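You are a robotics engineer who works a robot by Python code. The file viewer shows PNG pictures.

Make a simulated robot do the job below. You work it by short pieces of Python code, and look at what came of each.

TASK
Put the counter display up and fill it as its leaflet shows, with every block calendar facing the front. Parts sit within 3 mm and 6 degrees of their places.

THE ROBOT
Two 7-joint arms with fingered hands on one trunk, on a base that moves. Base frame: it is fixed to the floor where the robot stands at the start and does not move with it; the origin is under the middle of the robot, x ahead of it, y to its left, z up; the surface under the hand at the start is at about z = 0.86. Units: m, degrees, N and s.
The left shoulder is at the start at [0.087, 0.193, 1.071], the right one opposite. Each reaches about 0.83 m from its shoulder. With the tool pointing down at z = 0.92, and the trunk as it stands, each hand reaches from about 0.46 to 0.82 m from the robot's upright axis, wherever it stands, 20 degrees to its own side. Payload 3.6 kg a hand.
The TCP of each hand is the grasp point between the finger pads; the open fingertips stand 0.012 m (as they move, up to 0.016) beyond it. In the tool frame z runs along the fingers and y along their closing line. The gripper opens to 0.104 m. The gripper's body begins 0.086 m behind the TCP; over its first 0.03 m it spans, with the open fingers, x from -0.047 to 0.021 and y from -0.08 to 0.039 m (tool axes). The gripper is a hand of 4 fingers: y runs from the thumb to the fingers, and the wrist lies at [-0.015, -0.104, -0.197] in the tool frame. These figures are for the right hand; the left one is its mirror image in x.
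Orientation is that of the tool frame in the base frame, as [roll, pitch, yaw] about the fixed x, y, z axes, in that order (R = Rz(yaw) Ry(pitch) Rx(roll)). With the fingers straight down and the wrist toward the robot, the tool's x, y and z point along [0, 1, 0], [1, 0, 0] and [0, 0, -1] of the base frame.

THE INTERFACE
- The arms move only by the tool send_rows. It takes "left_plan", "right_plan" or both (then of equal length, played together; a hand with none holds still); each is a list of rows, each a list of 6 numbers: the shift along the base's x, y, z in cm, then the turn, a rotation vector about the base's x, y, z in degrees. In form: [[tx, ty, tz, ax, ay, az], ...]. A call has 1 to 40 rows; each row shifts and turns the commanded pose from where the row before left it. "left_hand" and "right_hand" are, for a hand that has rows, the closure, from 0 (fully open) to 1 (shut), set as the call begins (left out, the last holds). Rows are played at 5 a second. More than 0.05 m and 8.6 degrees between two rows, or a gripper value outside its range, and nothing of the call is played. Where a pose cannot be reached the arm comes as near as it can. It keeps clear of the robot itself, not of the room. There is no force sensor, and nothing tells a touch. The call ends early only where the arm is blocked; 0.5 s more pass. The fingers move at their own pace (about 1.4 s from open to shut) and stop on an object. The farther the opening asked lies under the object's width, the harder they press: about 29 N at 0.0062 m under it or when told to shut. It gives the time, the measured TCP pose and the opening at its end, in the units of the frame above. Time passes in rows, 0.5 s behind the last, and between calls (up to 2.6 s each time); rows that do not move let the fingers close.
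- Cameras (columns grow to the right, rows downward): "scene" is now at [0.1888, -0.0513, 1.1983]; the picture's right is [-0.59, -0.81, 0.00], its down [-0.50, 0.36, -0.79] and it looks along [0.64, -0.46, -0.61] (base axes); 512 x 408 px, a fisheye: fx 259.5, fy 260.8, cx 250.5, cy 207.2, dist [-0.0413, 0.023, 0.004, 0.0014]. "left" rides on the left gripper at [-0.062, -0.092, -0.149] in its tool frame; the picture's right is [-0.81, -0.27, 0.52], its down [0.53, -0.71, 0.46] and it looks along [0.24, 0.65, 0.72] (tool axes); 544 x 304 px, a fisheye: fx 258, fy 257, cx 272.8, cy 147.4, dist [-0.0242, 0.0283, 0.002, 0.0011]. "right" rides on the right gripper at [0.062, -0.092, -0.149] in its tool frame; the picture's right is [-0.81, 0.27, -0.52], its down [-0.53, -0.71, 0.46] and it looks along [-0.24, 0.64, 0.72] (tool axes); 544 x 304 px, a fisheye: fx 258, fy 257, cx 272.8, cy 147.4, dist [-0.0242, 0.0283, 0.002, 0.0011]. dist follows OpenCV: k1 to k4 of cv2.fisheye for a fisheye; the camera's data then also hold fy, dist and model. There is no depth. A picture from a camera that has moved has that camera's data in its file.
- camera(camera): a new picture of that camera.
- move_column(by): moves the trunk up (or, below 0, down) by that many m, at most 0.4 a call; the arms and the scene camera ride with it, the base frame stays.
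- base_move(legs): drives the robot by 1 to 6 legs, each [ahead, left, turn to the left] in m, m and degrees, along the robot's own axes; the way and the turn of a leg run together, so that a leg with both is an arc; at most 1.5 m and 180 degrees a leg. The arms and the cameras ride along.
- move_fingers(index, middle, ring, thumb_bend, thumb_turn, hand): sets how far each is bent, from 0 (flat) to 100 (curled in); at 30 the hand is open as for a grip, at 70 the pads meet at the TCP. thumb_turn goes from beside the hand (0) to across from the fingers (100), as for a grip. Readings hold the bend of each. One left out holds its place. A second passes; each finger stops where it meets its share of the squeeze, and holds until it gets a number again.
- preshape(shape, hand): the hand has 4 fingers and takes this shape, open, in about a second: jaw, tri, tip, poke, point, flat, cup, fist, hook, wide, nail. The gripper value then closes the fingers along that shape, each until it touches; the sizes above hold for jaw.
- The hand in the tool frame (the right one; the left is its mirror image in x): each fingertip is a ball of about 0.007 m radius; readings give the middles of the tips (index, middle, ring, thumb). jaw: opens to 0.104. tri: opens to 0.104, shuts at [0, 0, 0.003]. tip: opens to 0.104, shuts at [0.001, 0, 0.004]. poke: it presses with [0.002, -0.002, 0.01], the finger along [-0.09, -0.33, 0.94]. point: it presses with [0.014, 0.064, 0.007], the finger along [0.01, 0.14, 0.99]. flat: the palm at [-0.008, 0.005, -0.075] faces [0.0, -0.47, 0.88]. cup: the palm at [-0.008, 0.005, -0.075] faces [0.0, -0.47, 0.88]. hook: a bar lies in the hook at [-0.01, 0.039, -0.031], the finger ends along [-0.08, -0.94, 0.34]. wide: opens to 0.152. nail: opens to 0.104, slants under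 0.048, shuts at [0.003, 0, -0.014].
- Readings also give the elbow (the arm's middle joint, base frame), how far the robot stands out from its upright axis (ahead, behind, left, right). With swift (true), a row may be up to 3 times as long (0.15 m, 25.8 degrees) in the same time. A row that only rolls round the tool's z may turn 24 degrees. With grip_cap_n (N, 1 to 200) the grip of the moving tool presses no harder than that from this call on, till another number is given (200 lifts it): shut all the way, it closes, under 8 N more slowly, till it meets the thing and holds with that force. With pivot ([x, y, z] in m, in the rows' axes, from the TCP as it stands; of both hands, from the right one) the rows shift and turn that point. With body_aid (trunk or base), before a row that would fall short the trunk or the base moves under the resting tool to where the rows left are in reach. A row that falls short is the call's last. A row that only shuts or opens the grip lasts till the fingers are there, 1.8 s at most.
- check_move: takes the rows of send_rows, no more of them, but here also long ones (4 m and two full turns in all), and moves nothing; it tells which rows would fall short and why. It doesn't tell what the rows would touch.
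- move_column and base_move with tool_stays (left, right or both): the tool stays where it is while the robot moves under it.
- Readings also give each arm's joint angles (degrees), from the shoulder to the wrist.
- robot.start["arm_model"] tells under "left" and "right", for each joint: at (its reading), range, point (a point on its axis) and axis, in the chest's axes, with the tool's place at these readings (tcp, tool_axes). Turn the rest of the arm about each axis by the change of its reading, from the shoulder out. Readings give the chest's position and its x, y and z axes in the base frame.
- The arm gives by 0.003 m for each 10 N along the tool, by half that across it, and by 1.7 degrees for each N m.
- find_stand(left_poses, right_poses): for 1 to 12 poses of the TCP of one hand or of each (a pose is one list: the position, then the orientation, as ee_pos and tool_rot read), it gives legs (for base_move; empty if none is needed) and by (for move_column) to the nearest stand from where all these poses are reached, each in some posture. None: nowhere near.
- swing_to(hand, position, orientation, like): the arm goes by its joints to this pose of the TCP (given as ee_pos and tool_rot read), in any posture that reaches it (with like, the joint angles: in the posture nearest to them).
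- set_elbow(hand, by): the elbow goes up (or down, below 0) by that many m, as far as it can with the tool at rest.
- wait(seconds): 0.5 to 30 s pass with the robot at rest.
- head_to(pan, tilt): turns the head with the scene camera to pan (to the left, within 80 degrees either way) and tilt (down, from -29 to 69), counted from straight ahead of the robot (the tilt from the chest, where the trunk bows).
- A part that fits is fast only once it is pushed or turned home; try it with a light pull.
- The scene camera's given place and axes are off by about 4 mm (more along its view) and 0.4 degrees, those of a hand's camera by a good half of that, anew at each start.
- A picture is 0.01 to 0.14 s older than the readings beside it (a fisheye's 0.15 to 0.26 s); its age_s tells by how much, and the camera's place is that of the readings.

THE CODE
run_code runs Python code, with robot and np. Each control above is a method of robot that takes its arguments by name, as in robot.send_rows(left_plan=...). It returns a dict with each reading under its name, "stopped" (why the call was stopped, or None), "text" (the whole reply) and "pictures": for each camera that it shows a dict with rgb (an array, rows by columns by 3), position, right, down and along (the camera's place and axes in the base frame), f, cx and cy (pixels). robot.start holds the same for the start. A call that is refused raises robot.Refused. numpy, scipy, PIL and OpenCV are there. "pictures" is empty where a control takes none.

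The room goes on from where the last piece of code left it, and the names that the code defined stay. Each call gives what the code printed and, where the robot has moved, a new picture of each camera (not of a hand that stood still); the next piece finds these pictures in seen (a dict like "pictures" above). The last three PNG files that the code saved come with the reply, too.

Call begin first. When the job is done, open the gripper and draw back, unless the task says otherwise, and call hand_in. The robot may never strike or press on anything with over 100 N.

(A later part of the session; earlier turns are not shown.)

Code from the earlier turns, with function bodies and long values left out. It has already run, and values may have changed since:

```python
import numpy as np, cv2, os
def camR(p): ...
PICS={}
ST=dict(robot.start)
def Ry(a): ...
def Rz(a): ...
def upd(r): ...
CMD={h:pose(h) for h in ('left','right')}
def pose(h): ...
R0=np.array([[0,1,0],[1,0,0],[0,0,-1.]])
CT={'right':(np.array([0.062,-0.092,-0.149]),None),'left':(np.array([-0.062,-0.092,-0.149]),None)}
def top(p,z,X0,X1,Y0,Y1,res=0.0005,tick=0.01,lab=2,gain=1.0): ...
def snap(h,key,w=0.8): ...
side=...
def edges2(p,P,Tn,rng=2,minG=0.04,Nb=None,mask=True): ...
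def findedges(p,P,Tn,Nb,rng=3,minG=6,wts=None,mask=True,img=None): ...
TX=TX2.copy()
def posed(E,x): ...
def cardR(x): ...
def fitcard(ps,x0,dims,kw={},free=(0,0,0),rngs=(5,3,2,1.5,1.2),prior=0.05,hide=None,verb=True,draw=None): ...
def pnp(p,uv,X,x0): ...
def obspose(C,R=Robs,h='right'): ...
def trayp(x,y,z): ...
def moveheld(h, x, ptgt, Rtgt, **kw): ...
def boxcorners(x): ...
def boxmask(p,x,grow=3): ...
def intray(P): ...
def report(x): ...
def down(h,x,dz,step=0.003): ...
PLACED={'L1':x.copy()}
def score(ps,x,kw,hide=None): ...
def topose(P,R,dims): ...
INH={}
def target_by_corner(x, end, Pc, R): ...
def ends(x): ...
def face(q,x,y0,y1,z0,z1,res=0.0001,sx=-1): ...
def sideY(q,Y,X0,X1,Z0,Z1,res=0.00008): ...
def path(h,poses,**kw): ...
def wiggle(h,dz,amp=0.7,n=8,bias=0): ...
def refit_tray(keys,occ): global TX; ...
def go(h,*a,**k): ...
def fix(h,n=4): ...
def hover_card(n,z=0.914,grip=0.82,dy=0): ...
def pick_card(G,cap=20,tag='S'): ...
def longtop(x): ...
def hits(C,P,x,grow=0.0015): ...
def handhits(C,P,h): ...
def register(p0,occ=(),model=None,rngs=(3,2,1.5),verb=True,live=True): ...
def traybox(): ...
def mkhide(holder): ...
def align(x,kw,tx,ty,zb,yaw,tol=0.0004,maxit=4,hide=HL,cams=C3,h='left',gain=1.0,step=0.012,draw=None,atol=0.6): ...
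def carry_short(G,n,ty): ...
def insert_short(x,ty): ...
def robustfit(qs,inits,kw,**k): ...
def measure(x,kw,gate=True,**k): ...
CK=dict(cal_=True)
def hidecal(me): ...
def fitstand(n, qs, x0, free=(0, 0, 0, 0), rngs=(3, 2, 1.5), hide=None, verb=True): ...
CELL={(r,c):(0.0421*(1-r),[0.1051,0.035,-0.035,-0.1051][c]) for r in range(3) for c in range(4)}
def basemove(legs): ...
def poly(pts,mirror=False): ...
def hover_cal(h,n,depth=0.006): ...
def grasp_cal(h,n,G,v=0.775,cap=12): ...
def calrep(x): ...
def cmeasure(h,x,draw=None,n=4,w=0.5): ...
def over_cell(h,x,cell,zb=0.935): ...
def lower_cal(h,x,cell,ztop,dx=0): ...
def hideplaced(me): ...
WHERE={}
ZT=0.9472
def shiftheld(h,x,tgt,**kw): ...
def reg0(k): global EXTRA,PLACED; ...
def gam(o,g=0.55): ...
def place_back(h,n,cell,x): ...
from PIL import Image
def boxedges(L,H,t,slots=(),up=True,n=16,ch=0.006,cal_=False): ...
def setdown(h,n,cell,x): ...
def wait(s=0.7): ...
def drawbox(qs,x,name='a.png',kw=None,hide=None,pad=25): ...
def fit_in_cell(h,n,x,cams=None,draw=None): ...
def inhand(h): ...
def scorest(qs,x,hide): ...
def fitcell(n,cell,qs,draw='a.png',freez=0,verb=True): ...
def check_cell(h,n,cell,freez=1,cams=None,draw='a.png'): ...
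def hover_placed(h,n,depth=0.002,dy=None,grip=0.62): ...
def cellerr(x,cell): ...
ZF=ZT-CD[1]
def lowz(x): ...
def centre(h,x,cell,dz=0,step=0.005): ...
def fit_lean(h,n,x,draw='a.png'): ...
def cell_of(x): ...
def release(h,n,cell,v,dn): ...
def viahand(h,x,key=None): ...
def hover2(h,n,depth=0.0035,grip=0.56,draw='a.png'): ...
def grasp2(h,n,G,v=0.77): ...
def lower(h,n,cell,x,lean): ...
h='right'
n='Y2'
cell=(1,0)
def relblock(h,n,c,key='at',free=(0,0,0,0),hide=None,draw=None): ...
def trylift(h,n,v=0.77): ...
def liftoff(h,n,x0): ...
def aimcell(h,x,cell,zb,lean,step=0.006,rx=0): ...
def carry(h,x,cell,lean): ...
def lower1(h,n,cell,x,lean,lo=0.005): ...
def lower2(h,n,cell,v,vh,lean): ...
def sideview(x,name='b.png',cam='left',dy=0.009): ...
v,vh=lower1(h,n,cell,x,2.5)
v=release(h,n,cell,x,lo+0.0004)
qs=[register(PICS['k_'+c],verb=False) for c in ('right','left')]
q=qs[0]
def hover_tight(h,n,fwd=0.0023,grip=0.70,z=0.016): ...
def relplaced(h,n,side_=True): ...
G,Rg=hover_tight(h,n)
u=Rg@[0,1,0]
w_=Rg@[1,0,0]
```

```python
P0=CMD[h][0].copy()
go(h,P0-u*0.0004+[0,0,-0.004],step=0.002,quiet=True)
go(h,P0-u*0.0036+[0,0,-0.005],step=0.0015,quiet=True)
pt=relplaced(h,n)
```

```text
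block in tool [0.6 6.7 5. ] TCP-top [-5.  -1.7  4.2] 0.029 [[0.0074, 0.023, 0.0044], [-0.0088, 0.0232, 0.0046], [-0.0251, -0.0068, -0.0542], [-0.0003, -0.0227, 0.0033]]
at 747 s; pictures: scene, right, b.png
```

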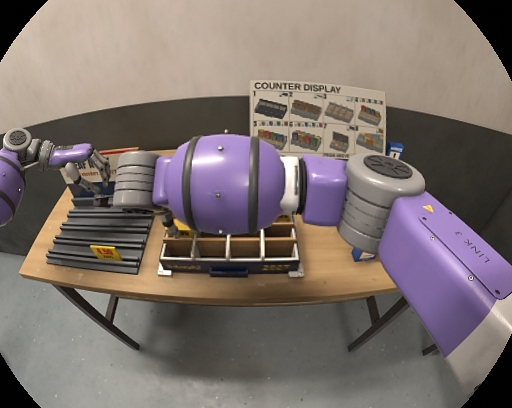

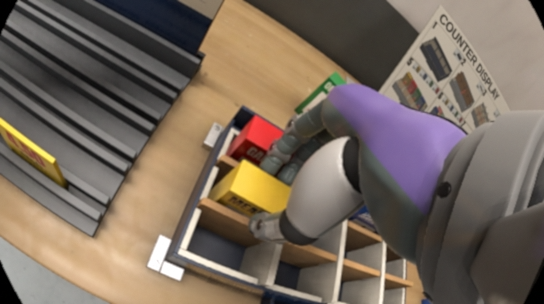

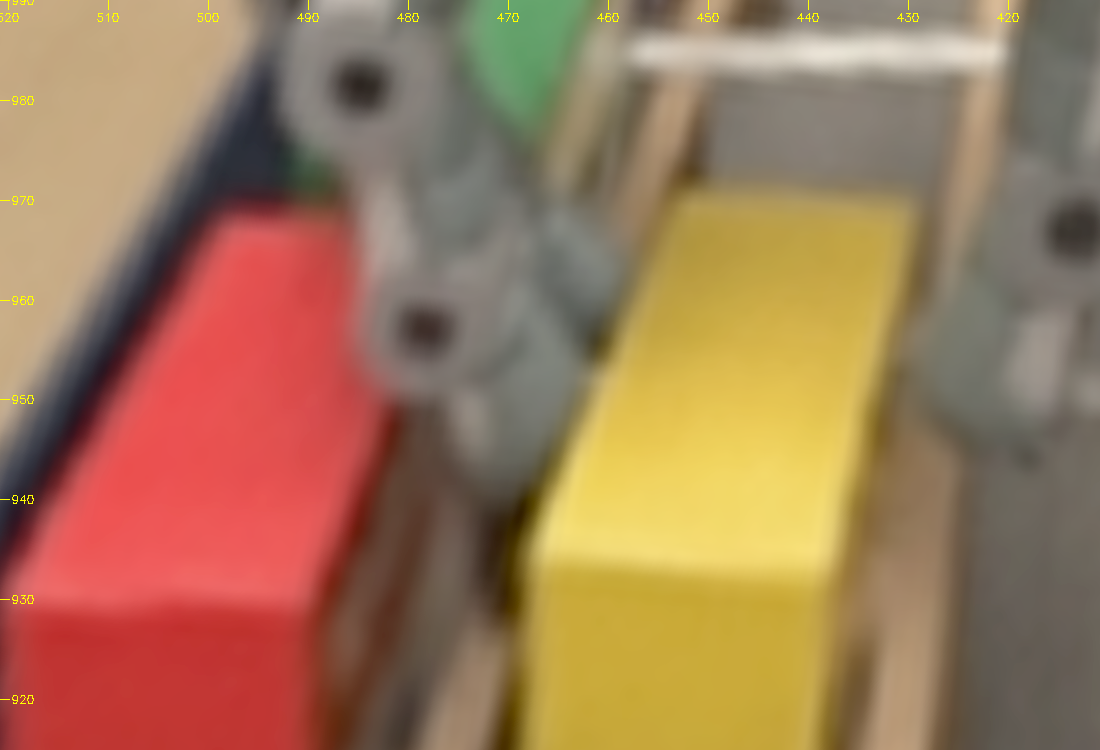

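```python
go(h,P0-u*0.0036+[0,0,-0.0098],step=0.002,quiet=True)
pt=relplaced(h,n)
go(h,P0-u*0.002+[0,0,-0.0098],step=0.0008,grip=0.77,extra=4,quiet=True); print(ST[h+'_gripper_width'],ST[h+'_fingertips'],ST[h+'_bend'])
c=PLACED.pop(n); x=c.copy(); x[:3]+=-u*0.003; x[4]=-2
x=shiftheld(h,x,x[:3]+[0.0005,0.0005,0.004],step=0.002)
x=moveheld(h,x,trayp(-0.002,0.1045,ZT+0.02),Rz(TX[2]-1)@Ry(-2),step=0.004,quiet=True)
x=shiftheld(h,x,np.r_[x[:2],0.930+x[7]],step=0.012); INH.clear()
x=cmeasure(h,x,n=10,draw='a.png'); print(inhand(h),np.round((pose(h)[0]-x[:3])*1000,1),ST[h+'_gripper_width'])
```

```text
block in tool [0.3 6.5 3. ] TCP-top [-3.8 -2.   1.8] 0.0295 [[0.007, 0.0219, 0.0043], [-0.0085, 0.0218, 0.0024], [-0.0251, -0.0068, -0.0542], [-0.0003, -0.0227, 0.0033]]
0.0267 [[0.0088, 0.0191, 0.0035], [-0.0081, 0.0198, 0.0031], [-0.0255, -0.0049, -0.0645], [-0.0005, -0.0185, 0.0019]] [61.0, 60.0, 100.0, 60.0, 100.0]
[r 140 0.18 2.3] [l 130 0.21 1.9] [s 228 0.35 0.6] 61/0.29 66/0.49 60/0.26 sd [0.12 0.08 0.16] [0.09 0.12 0.16]
score 109 bottom [ -1.   76.8 925.9] [ -2.4 132.  925.5] top [  -1.7   77.5 1010.1] [  -3.2  132.7 1009.7] ang [-0.48 -0.49  1.5 ] dims [27.6 84.2 27.1]
(array([0.7, 2.1, 3.5]), array([-0.16, -0.31,  2.35])) [-0.3 -2.5  2.4] 0.0261
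at 754 s; pictures: scene, right, b.png, a.png
```

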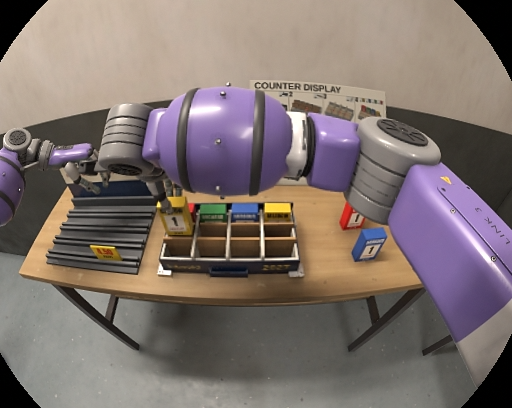

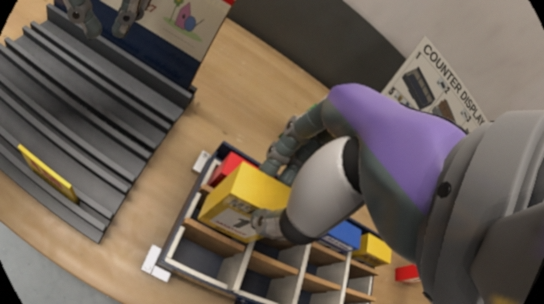

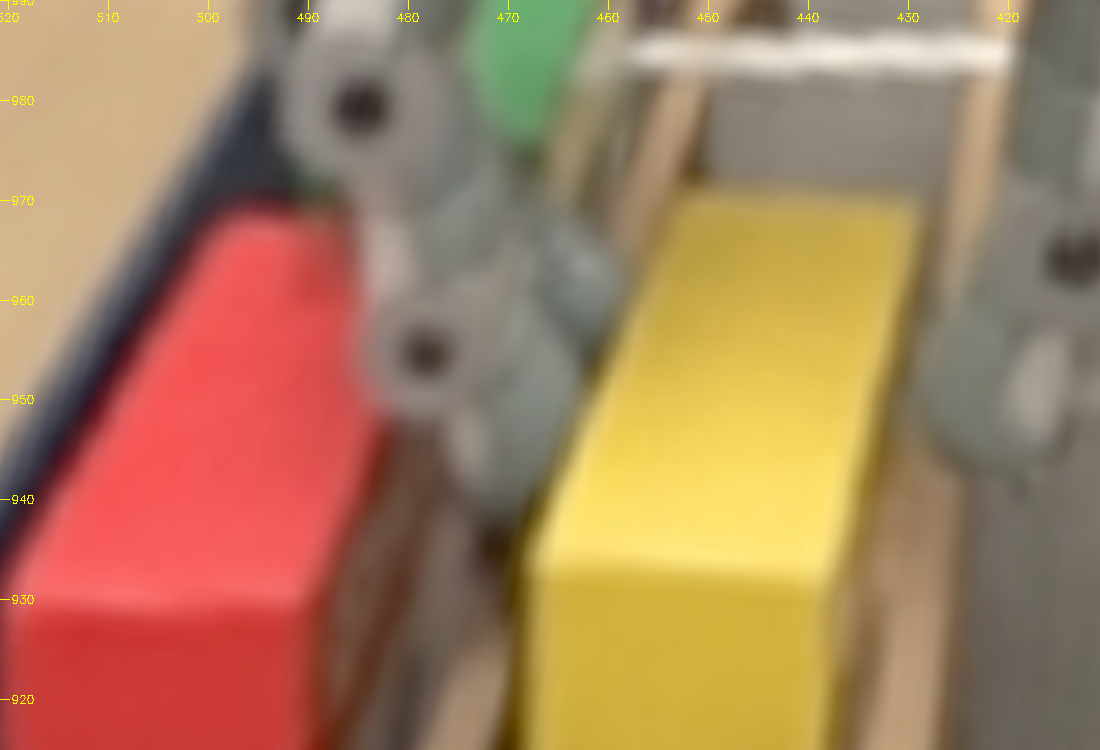

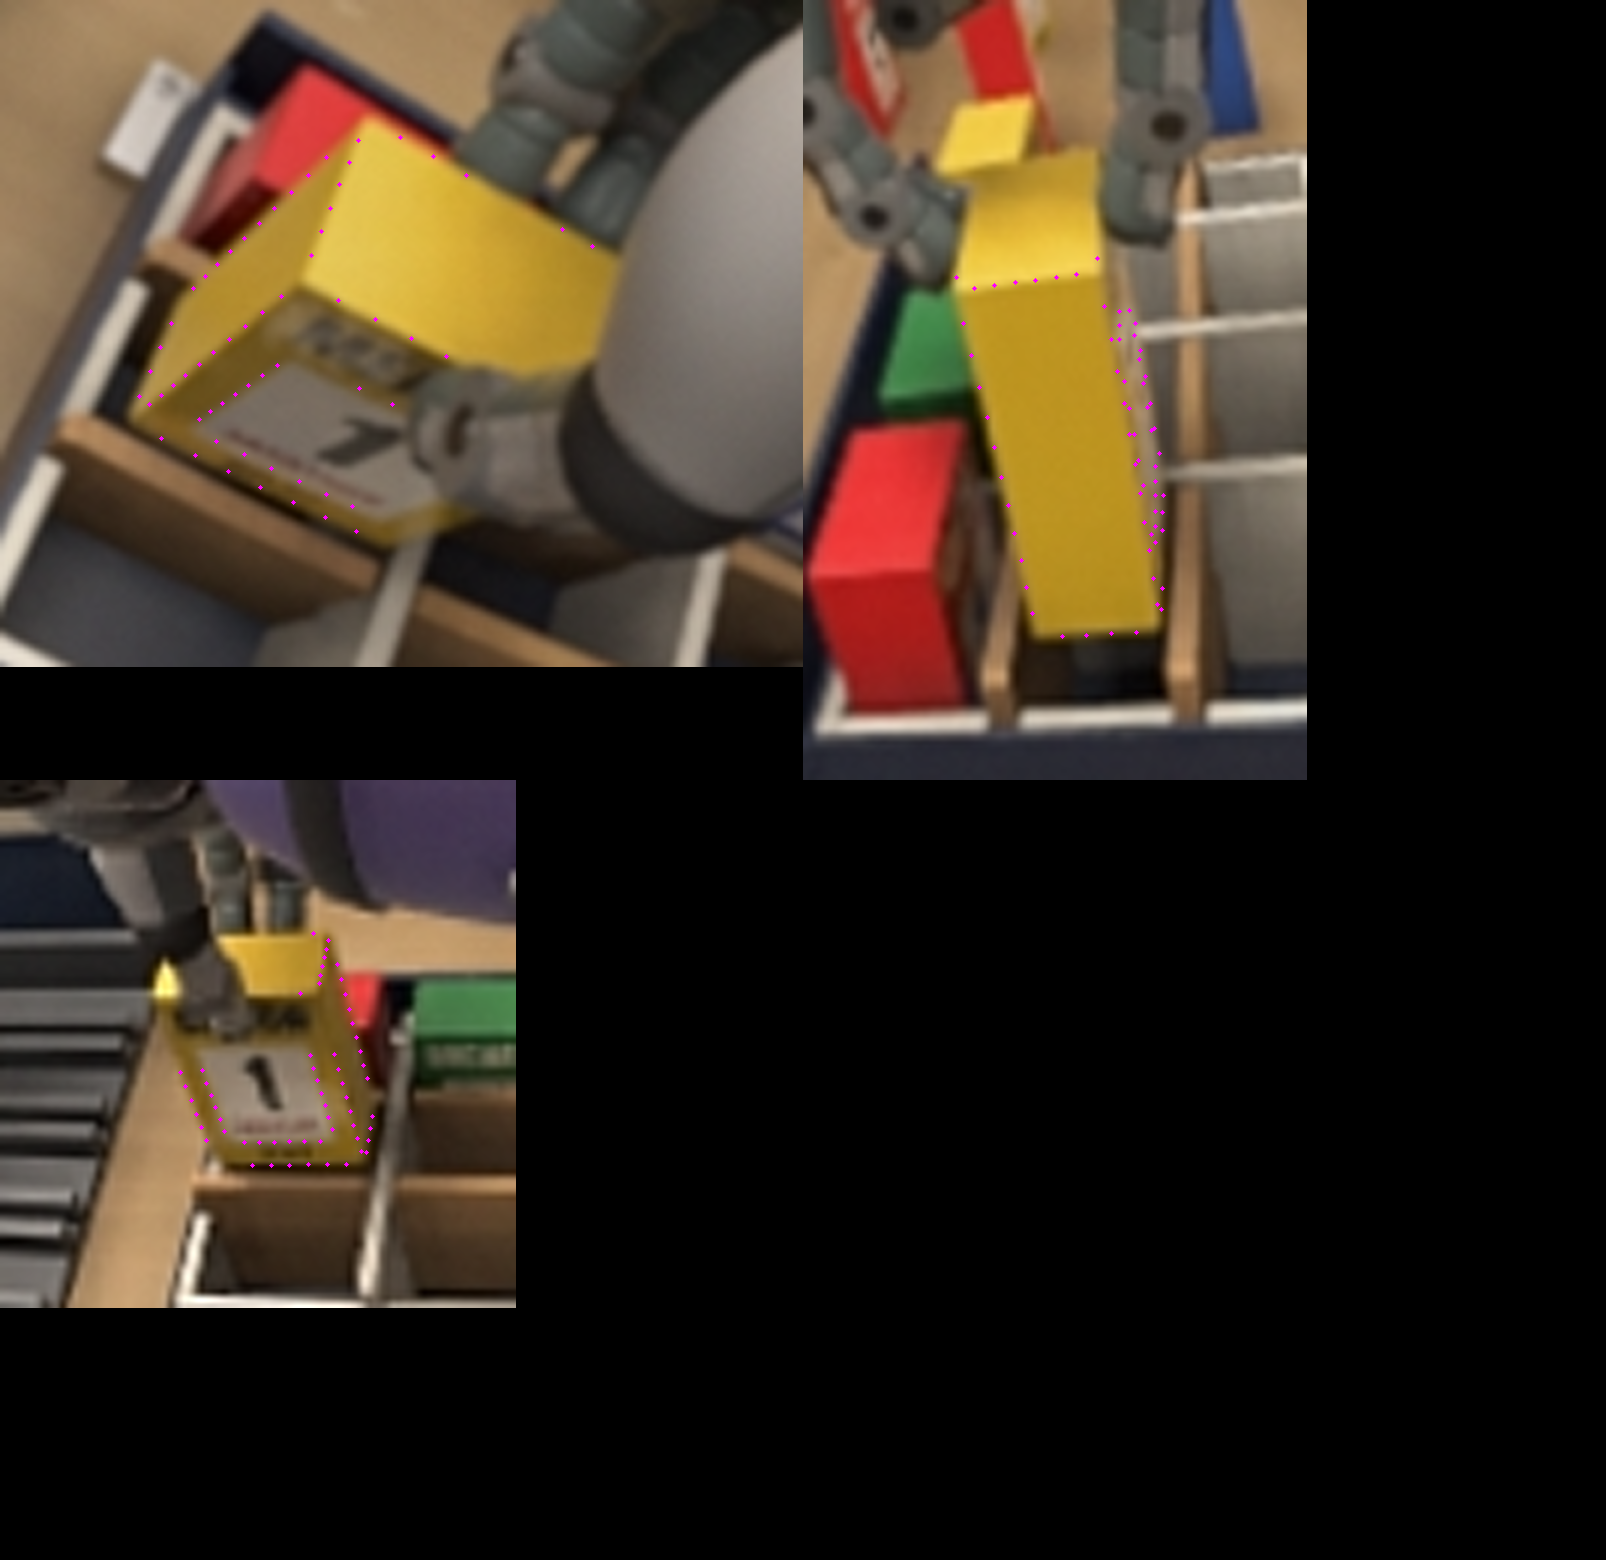

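```python
lean=1.5
x=aimcell(h,x,cell,0.925,lean,rx=x[3]*0.5); x=cmeasure(h,x,draw='a.png'); print('  ',cellerr(x,cell), inhand(h),ST[h+'_gripper_width'])
assert abs(x[3])<1.2 and abs(x[4]+lean)<1.0
v,vh=lower1(h,n,cell,x,lean)
x,lo=lower2(h,n,cell,v,vh,lean); sideview(x)
```

```text
[r 142 0.18 1.1] [l 131 0.19 2.0] [s 226 0.37 0.6] 64/0.29 64/0.36 58/0.33 sd [0.11 0.09 0.14] [0.09 0.09 0.16]
score 115 bottom [  0.4  79.8 924.2] [ -0.7 135.  925.8] top [  -1.7   77.4 1008.3] [  -2.7  132.5 1009.9] ang [ 1.63 -1.42  1.05] dims [27.6 84.2 27.1]
   [ -0.2   2.3 925. ] (array([1. , 1.9, 3.7]), array([ 1.5 , -0.19,  3.41])) 0.0243
Traceback (most recent call last):
  File "code146", line 4, in <module>
    assert abs(x[3])<1.2 and abs(x[4]+lean)<1.0
           ^^^^^^^^^^^^^^^^^^^^^^^^^^^^^^^^^^^^
AssertionError
at 755 s; pictures: scene, a.png
```

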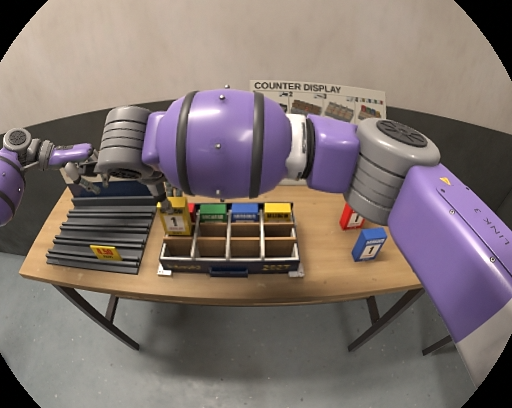

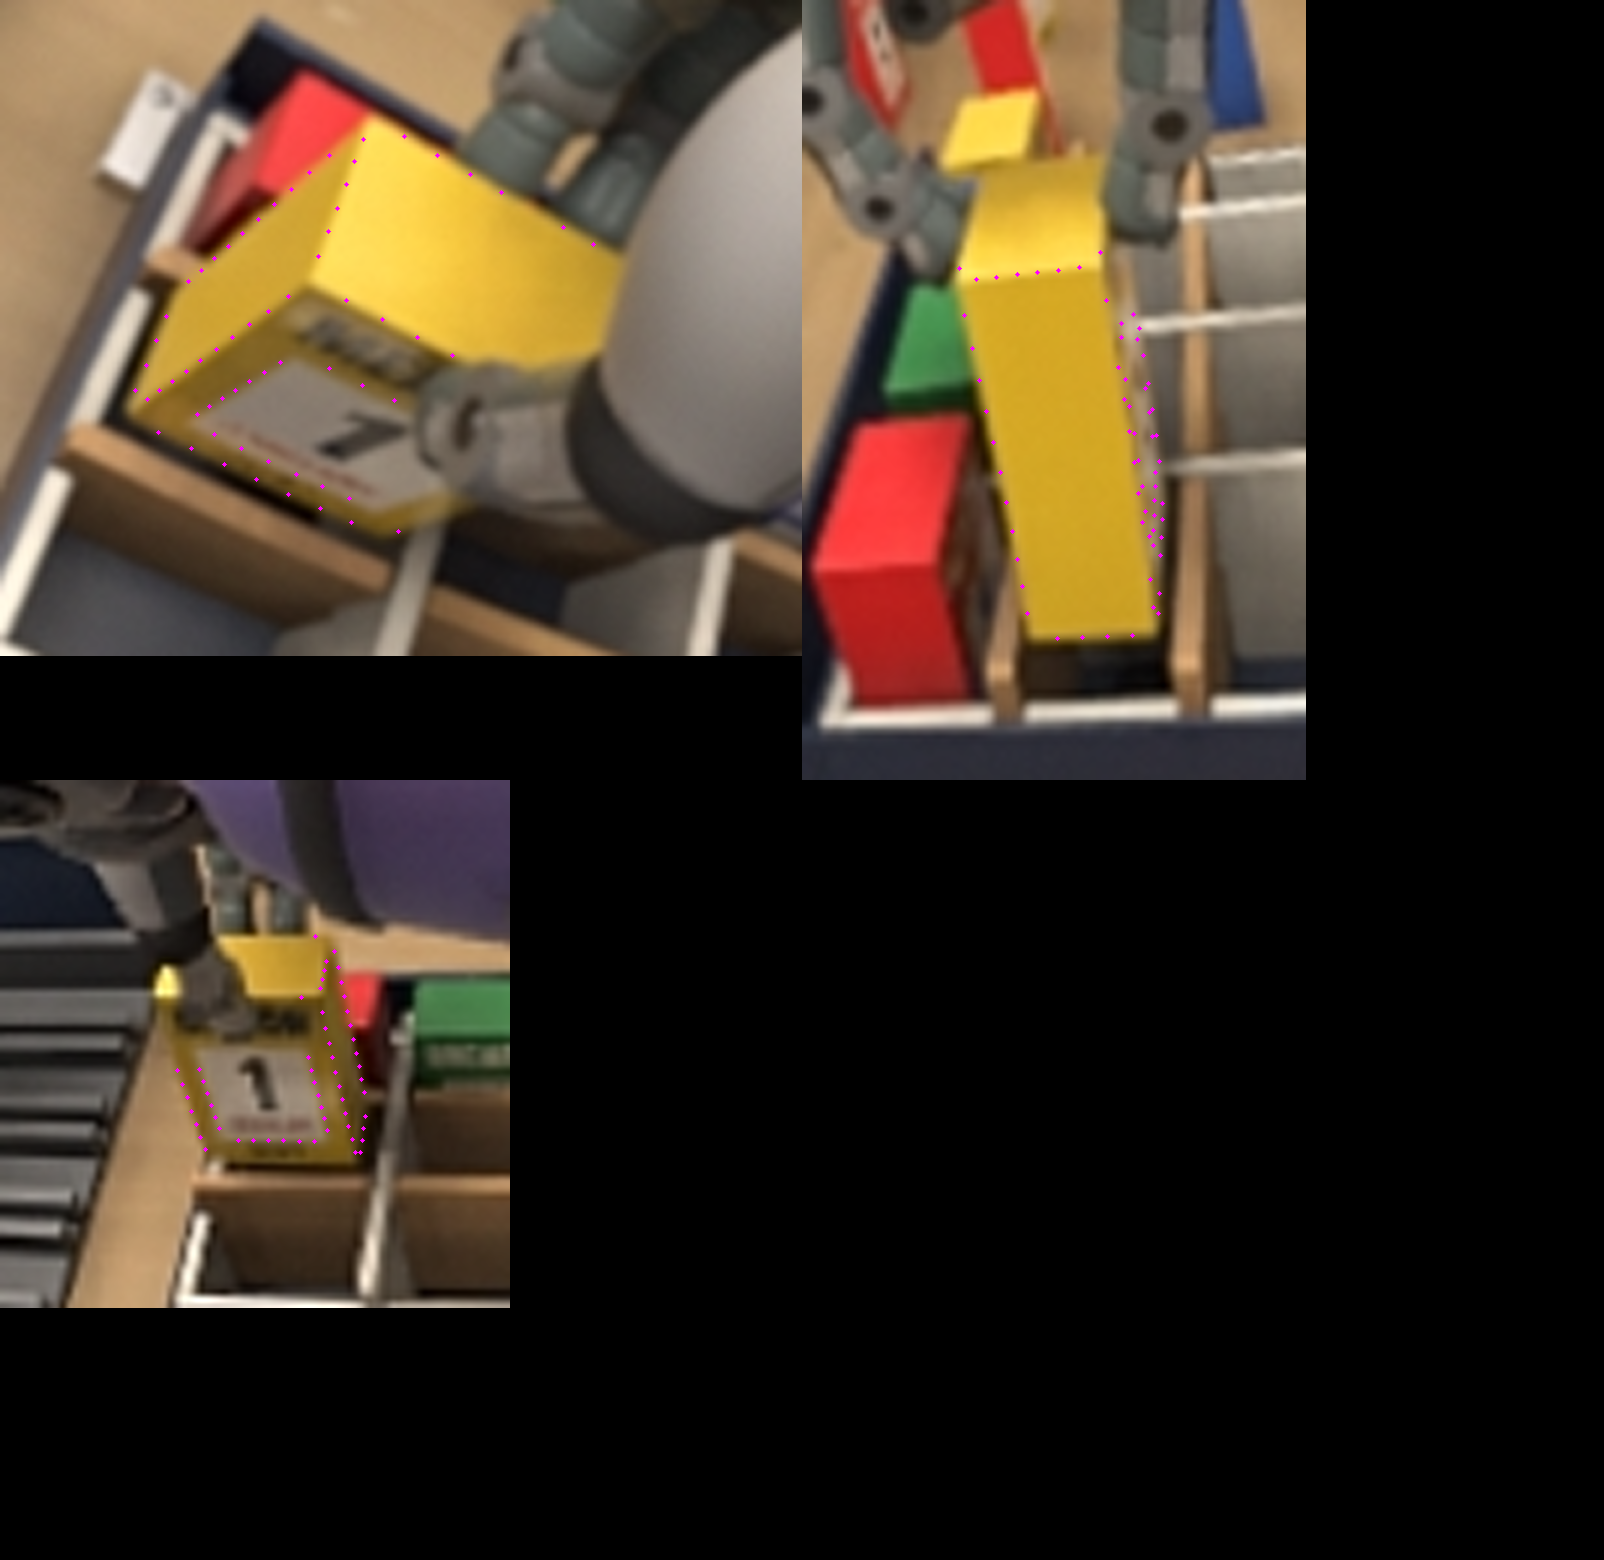

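```python
x=aimcell(h,x,cell,0.925,lean,rx=0.2); x=cmeasure(h,x,draw='a.png'); print('  ',cellerr(x,cell), inhand(h),ST[h+'_gripper_width'])
assert abs(x[3])<1.0 and abs(x[4]+lean)<1.0
v,vh=lower1(h,n,cell,x,lean)
x,lo=lower2(h,n,cell,v,vh,lean); sideview(x)
```

```text
[r 145 0.16 1.6] [l 130 0.17 2.1] [s 227 0.38 0.5] 65/0.23 63/0.55 54/0.16 sd [0.11 0.08 0.16] [0.08 0.1  0.14]
score 111 bottom [ -0.8  76.5 924.9] [  0.2 131.7 924.9] top [  -2.6   76.4 1009. ] [  -1.7  131.6 1009.1] ang [ 0.07 -1.24 -0.96] dims [27.6 84.2 27.1]
   [ -0.3  -1.  924.9] (array([0.7, 2. , 4.3]), array([1.25, 0.06, 2.68])) 0.0258
  fixed-tilt foot [  0.5  -0.9 867.2] low 3.8 | free [  0.3  -1.  867.2] [-0.  -1.1] vs [ 0.1 -1.2] yaw -0.4 w 0.0237 sc 37
  via hand: foot [  0.2  -0.6 868. ] low 4.7 [ 0.2 -1.1] yaw -1.0 | TCP z err 1.5
  fixed-tilt foot [  0.1   0.7 865.3] low 1.9 | free [ -1.8   0.5 865. ] [0.1 0.4] vs [ 0.2 -1.1] yaw -0.7 w 0.024 sc 29
  via hand: foot [  0.3   0.4 865.3] low 2.0 [ 0.1 -1.1] yaw -1.0 | TCP z err 1.8
at 761 s; pictures: scene, right, a.png, b.png
```

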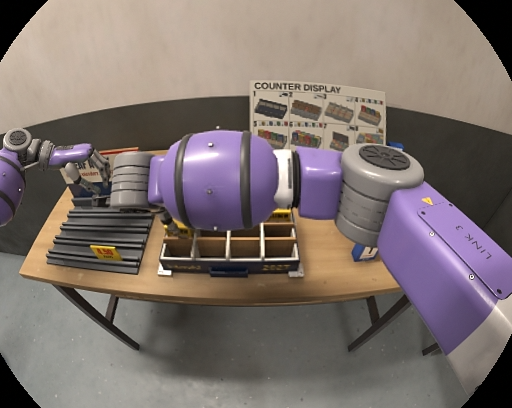

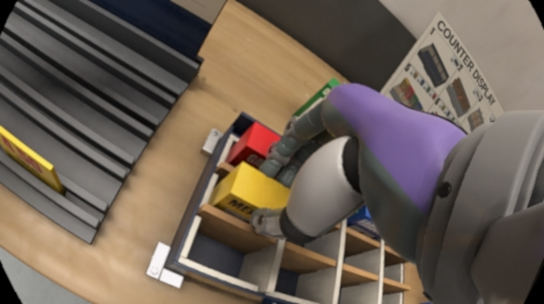

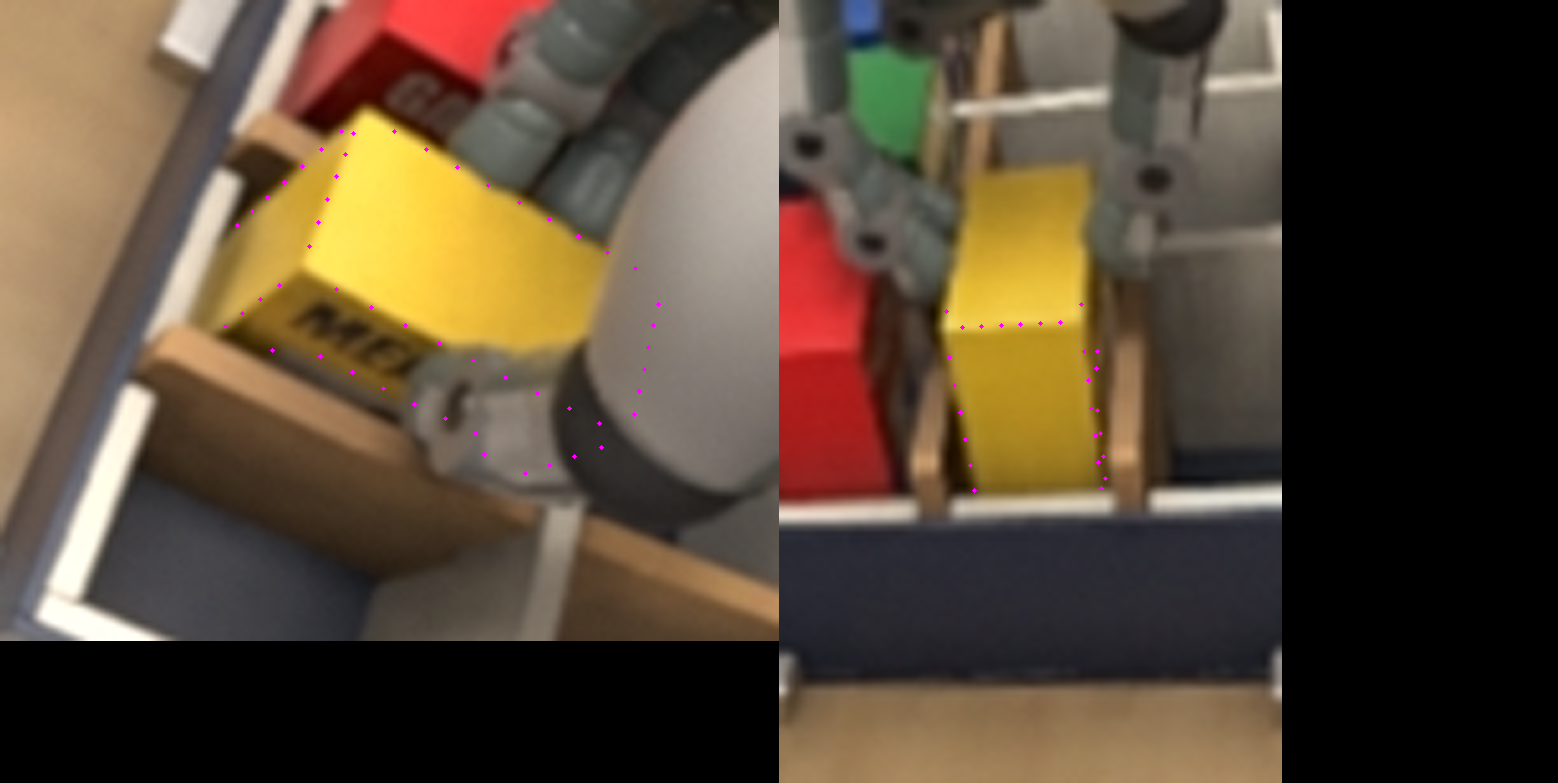

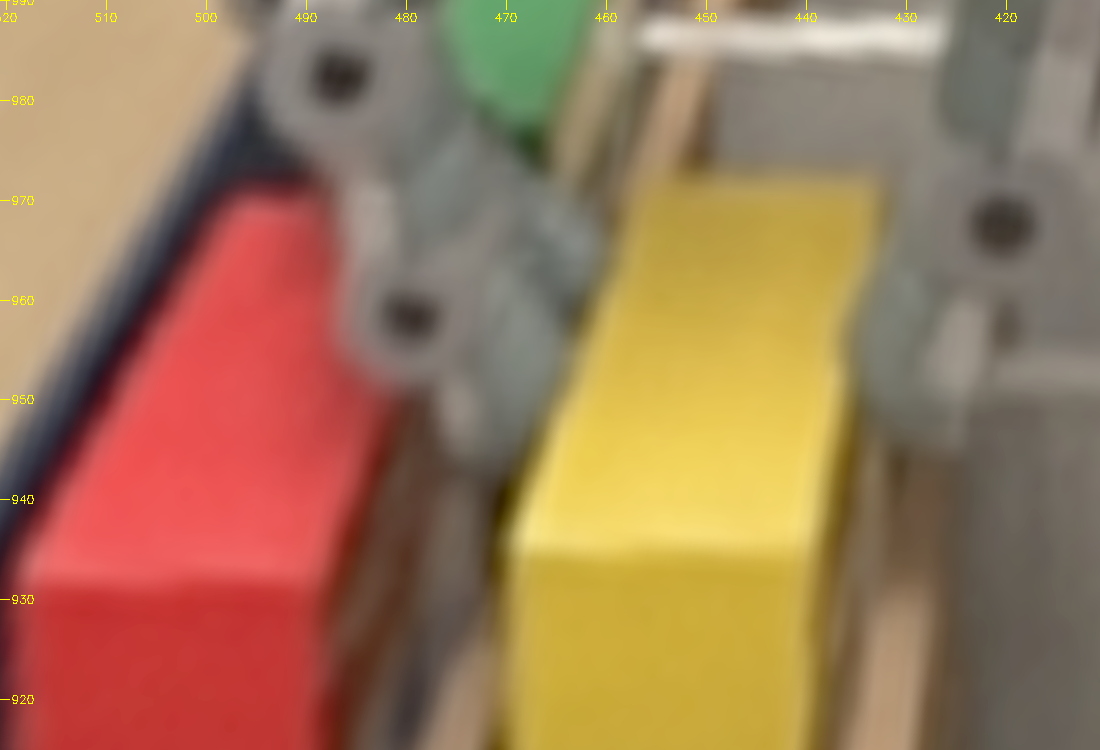

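```python
qs=[register(PICS['k_'+c],[x],verb=False) for c in ('right','left')]
for ry in (-1.5,0.5):
    x0=x.copy(); x0[4]=ry
    v6=fitcard(qs,x0,x0[6:],CK,rngs=(2,1.5,1.2),hide=hideplaced(n),verb=True,prior=0.1)
    print(cellerr(v6,cell),np.round(v6[3:6],1),score(qs,v6,CK,hideplaced(n)))
Image.fromarray(gam(side(qs[1],x[1]+0.0276,x[0]-0.04,x[0]+0.07,0.885,0.96,res=0.0001),0.7)).save('b.png')
```

```text
27/0.14 23/0.28 sd [0.18 0.1  0.3 ] [0.25 0.37 0.26]
[ -1.6   0.4 865. ] [-0.   0.3 -0.2] 36.72221498255043
27/0.14 23/0.27 sd [0.18 0.1  0.3 ] [0.25 0.36 0.26]
[ -1.6   0.4 865. ] [-0.   0.3 -0.2] 36.74124098664661
at 761 s; pictures: b.png
```

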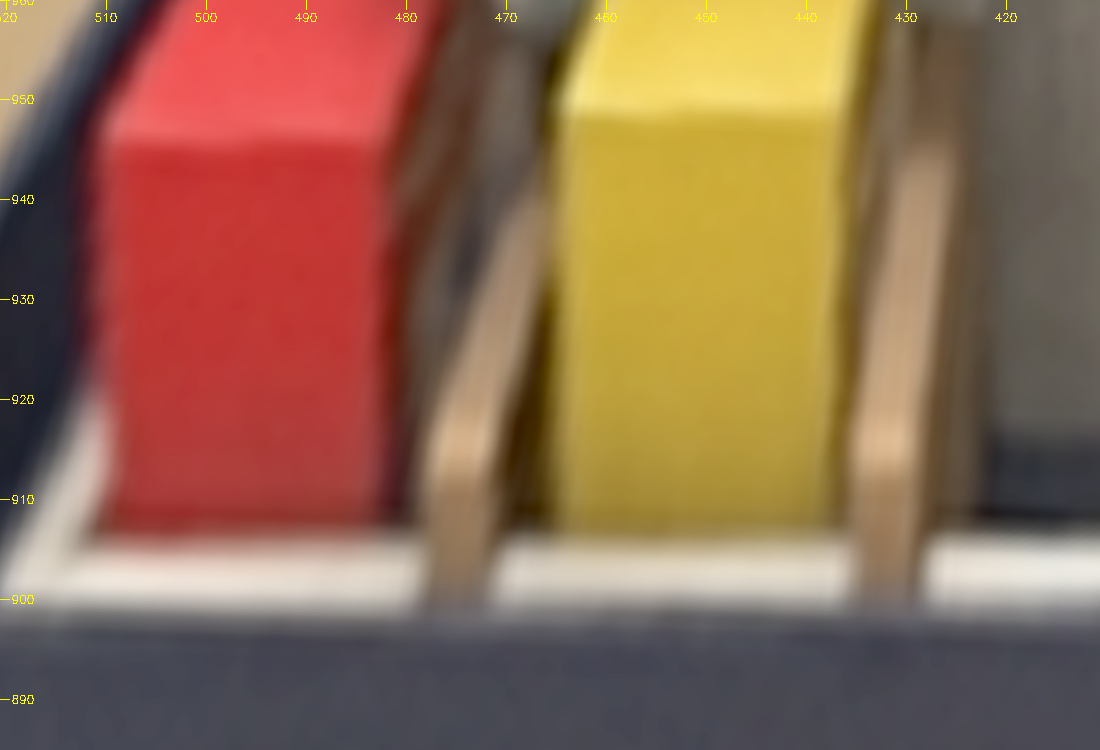

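```python
go(h,CMD[h][0]+[0.0009,-0.0007,0],step=0.001,quiet=True)
go(h,CMD[h][0]+[0,0,-0.0022],step=0.001,quiet=True)
def fit6(h,n,x,draw='a.png'):
    o='left' if h=='right' else 'right'; wait(0.5)
    qs=[register(snap(c,'k_'+c,0),[x],verb=False) for c in (h,o)]; hide=hideplaced(n)
    v6=fitcard(qs,x,x[6:],CK,rngs=(3,2,1.5,1.2),hide=hide,verb=False,prior=0.15)
    if draw: drawbox(qs,v6,draw,hide=hide)
    c=cell_of(x); print('  foot',cellerr(v6,c),'top',np.round((intray(v6[:3])[0,:2]-CELL[c])*1000,1),'low %.1f'%((lowz(v6)-ZF)*1000),np.round(v6[3:5],1),'yaw %.1f'%(v6[5]-TX[2]),'sc %.0f'%score(qs,v6,CK,hide),ST[h+'_bend'],ST[h+'_gripper_width'])
    return v6
x=fit6(h,n,v6)
```

```text
foot [  0.3  -1.6 863.6] top [ 0.  -1.3] low 0.4 [-0.2 -0.2] yaw -1.0 sc 35 [61.0, 60.0, 100.0, 61.0, 100.0] 0.0241
at 764 s; pictures: scene, a.png
```

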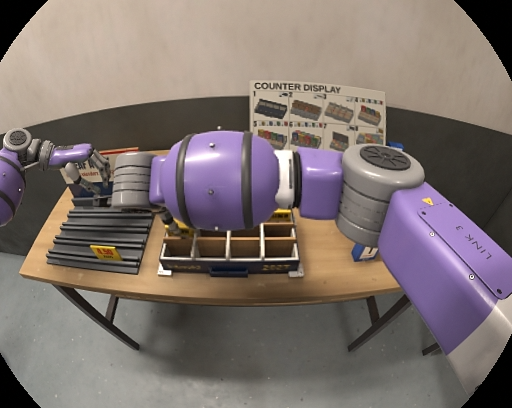

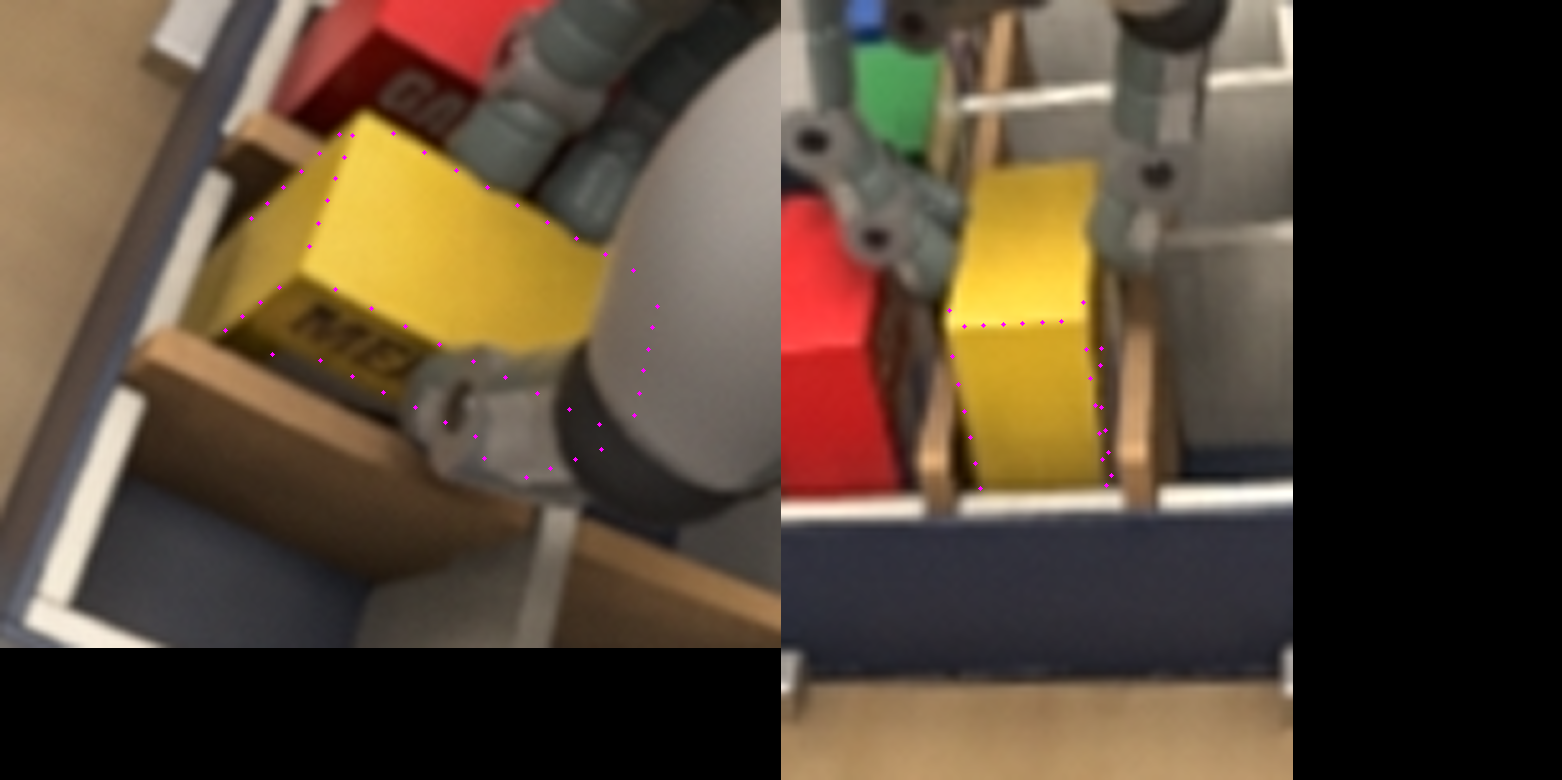

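```python
r=upd(robot.move_fingers(thumb_bend=53,hand=h)); wait(0.8); print(ST[h+'_fingertips'])
x=fit6(h,n,x,draw=None); INH.clear()
go(h,CMD[h][0]+[0.0006,0,0.003],step=0.001,quiet=True); x=fit6(h,n,x,draw=None)
go(h,CMD[h][0]+[0,0,0.016],step=0.003,quiet=True); x=fit6(h,n,x,draw=None)
go(h,CMD[h][0]+[0,-0.05,0.045],Rz(TX[2])@R0,quiet=True,grip=0.68)
v=check_cell(h,n,cell)
qs=[register(PICS['k_'+c],verb=False) for c in ('right','left')]
_=fitcell('R1',(0,0),qs,draw=None,freez=1); print(ST[h+'_shape'],ST[h+'_fingertips'])
```

```text
[[0.0089, 0.0177, 0.004], [-0.0081, 0.0194, 0.004], [-0.0249, -0.006, -0.0624], [-0.0009, -0.0307, 0.0025]]
  foot [  0.2  -0.  863.4] top [-2.4  0.2] low -0.1 [-0.2 -1.7] yaw -0.0 sc 40 [61.0, 61.0, 100.0, 54.0, 100.0] 0.035
  foot [  0.5  -0.1 863.3] top [-1.2  0.3] low -0.1 [-0.3 -1.2] yaw -0.1 sc 41 [61.0, 60.0, 100.0, 54.0, 100.0] 0.0354
  foot [ -0.   -0.2 863.2] top [0.2 0.2] low -0.0 [-0.3  0.1] yaw -0.3 sc 45 [61.0, 60.0, 100.0, 54.0, 100.0] 0.0354
Y2 in (1, 0) off mm [0.1 0.1 0.1] yaw -0.1 score 55
R1 in (0, 0) off mm [2.3 1.  0.3] yaw -0.3 score 58
tri [[0.0098, 0.0237, 0.0041], [-0.009, 0.0245, 0.0039], [-0.025, -0.007, -0.0552], [0.0, -0.0246, 0.0033]]
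at 771 s; pictures: scene, right, a.png
```

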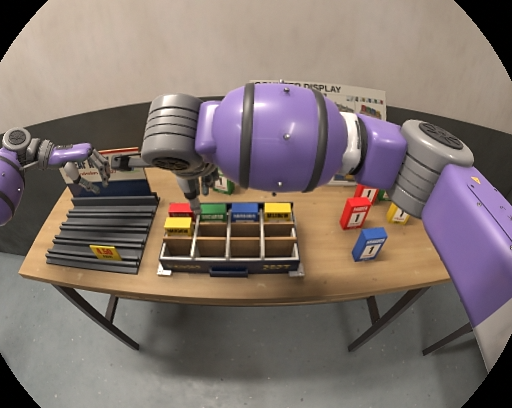

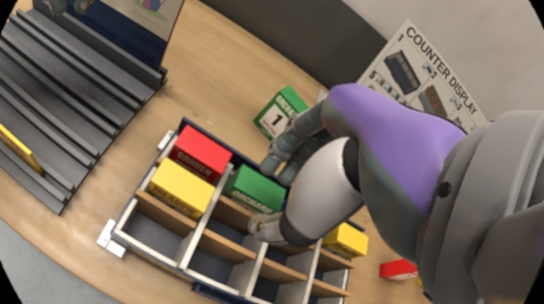

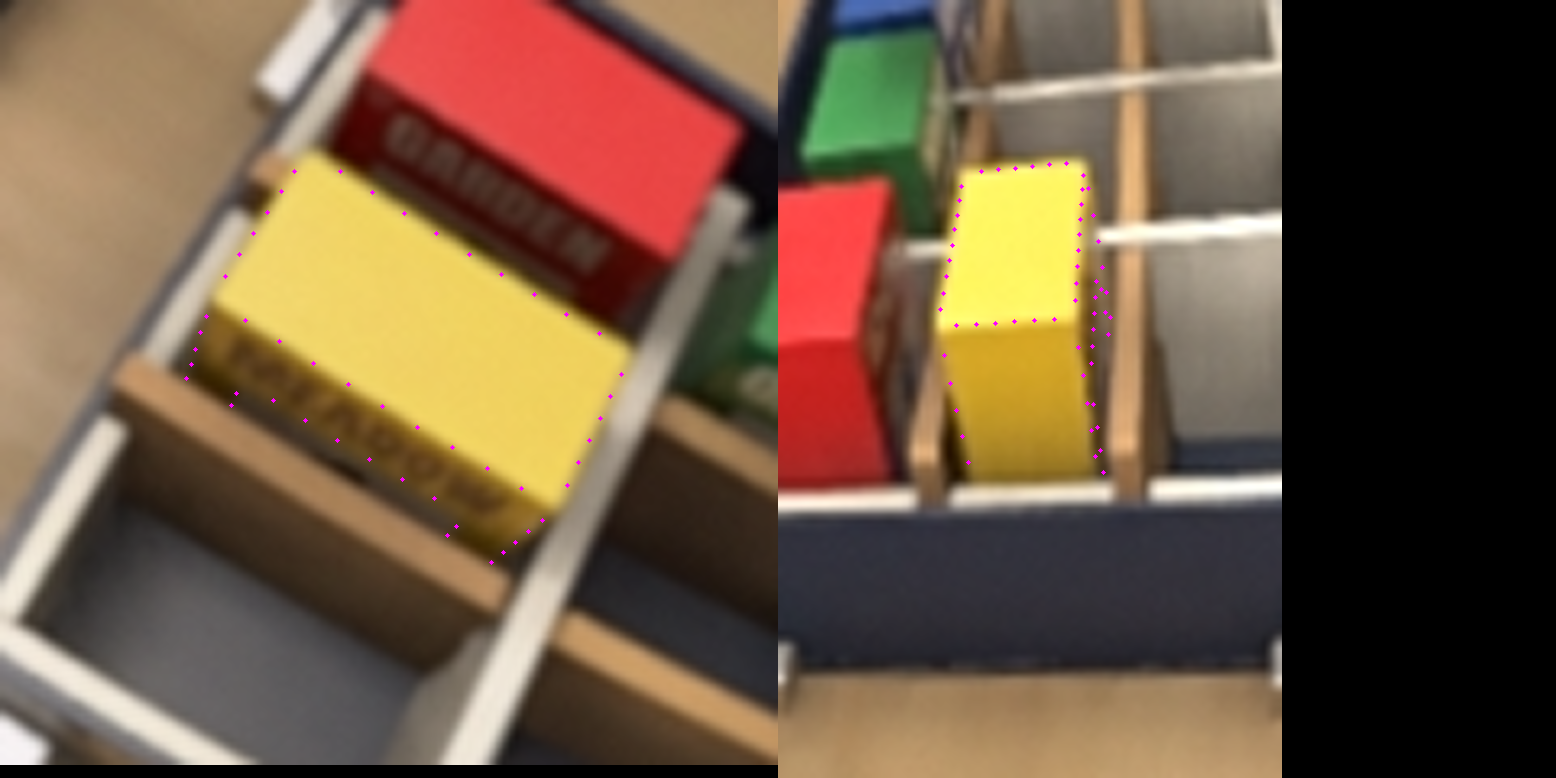

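```python
PLACED['R1']=_; n='R1'; cell=(0,0)
G,Rg=hover_tight(h,n,fwd=-0.0012,grip=0.69,z=0.013)
def sideview(x,name='b.png',cam='left',dy=0.009,x0=-0.04,x1=0.07):
    q=register(PICS['k_'+cam],[x],verb=False)
    Image.fromarray(gam(side(q,x[1]+dy,x[0]+x0,x[0]+x1,0.915,0.99,res=0.0001),0.7)).save(name)
pt=relplaced(h,n,False); sideview(PLACED[n],dy=0,x0=-0.065,x1=0.045)
```

```text
block in tool [ 1.4  2.6 15.6] TCP-top [-0.5 -3.3 14.2] 0.0322 [[0.0098, 0.0237, 0.0041], [-0.0088, 0.023, 0.0027], [-0.025, -0.007, -0.0552], [0.0, -0.0246, 0.0033]]
at 774 s; pictures: scene, right, b.png
```

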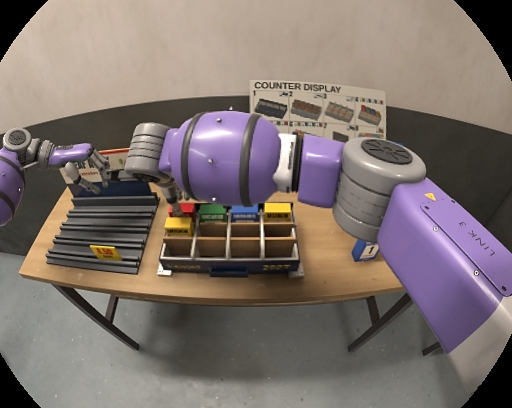

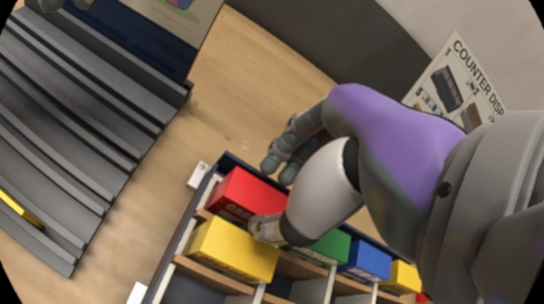

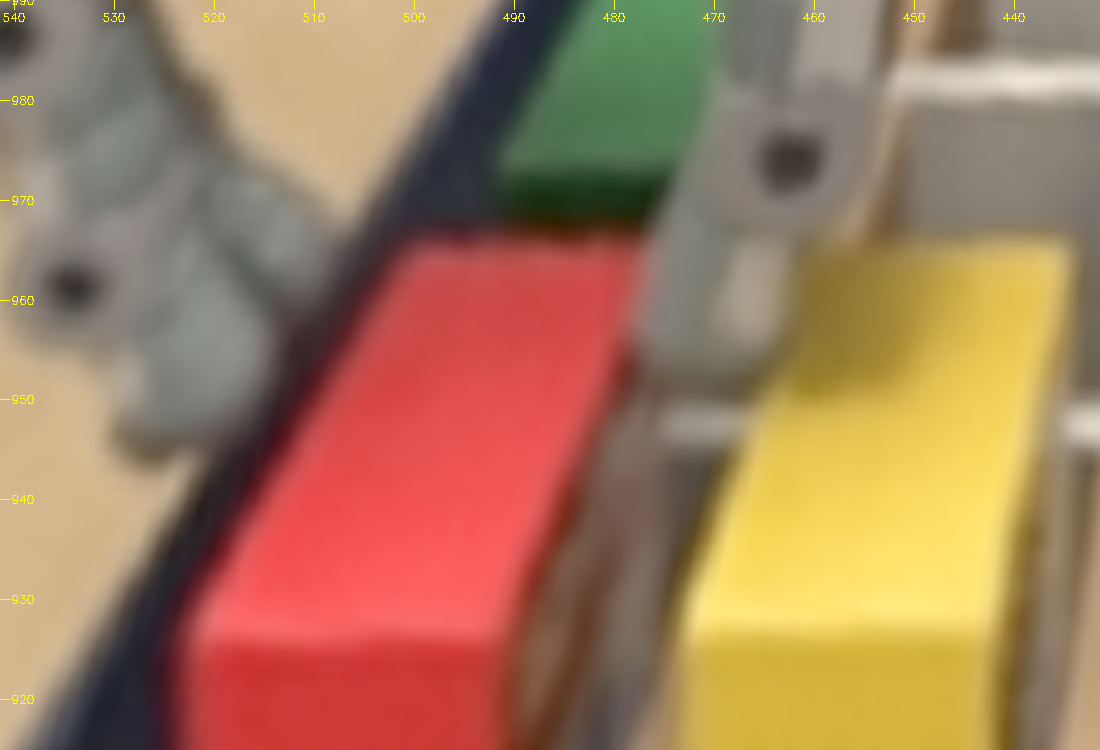

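```python
u=Rg@[0,1,0]; w_=Rg@[1,0,0]
go(h,CMD[h][0]+u*0.0036+w_*0.001,step=0.003,quiet=True)
go(h,CMD[h][0]+[0,0,-0.007],step=0.003,quiet=True)
pt=relplaced(h,n,False); sideview(PLACED[n],dy=0,x0=-0.065,x1=0.045)
```

```text
block in tool [-0.3 -0.4  9.6] TCP-top [ 2.2 -1.5  7.8] 0.0322 [[0.0098, 0.0237, 0.0041], [-0.0088, 0.023, 0.0027], [-0.025, -0.007, -0.0552], [0.0, -0.0246, 0.0033]]
at 777 s; pictures: scene, right, b.png
```

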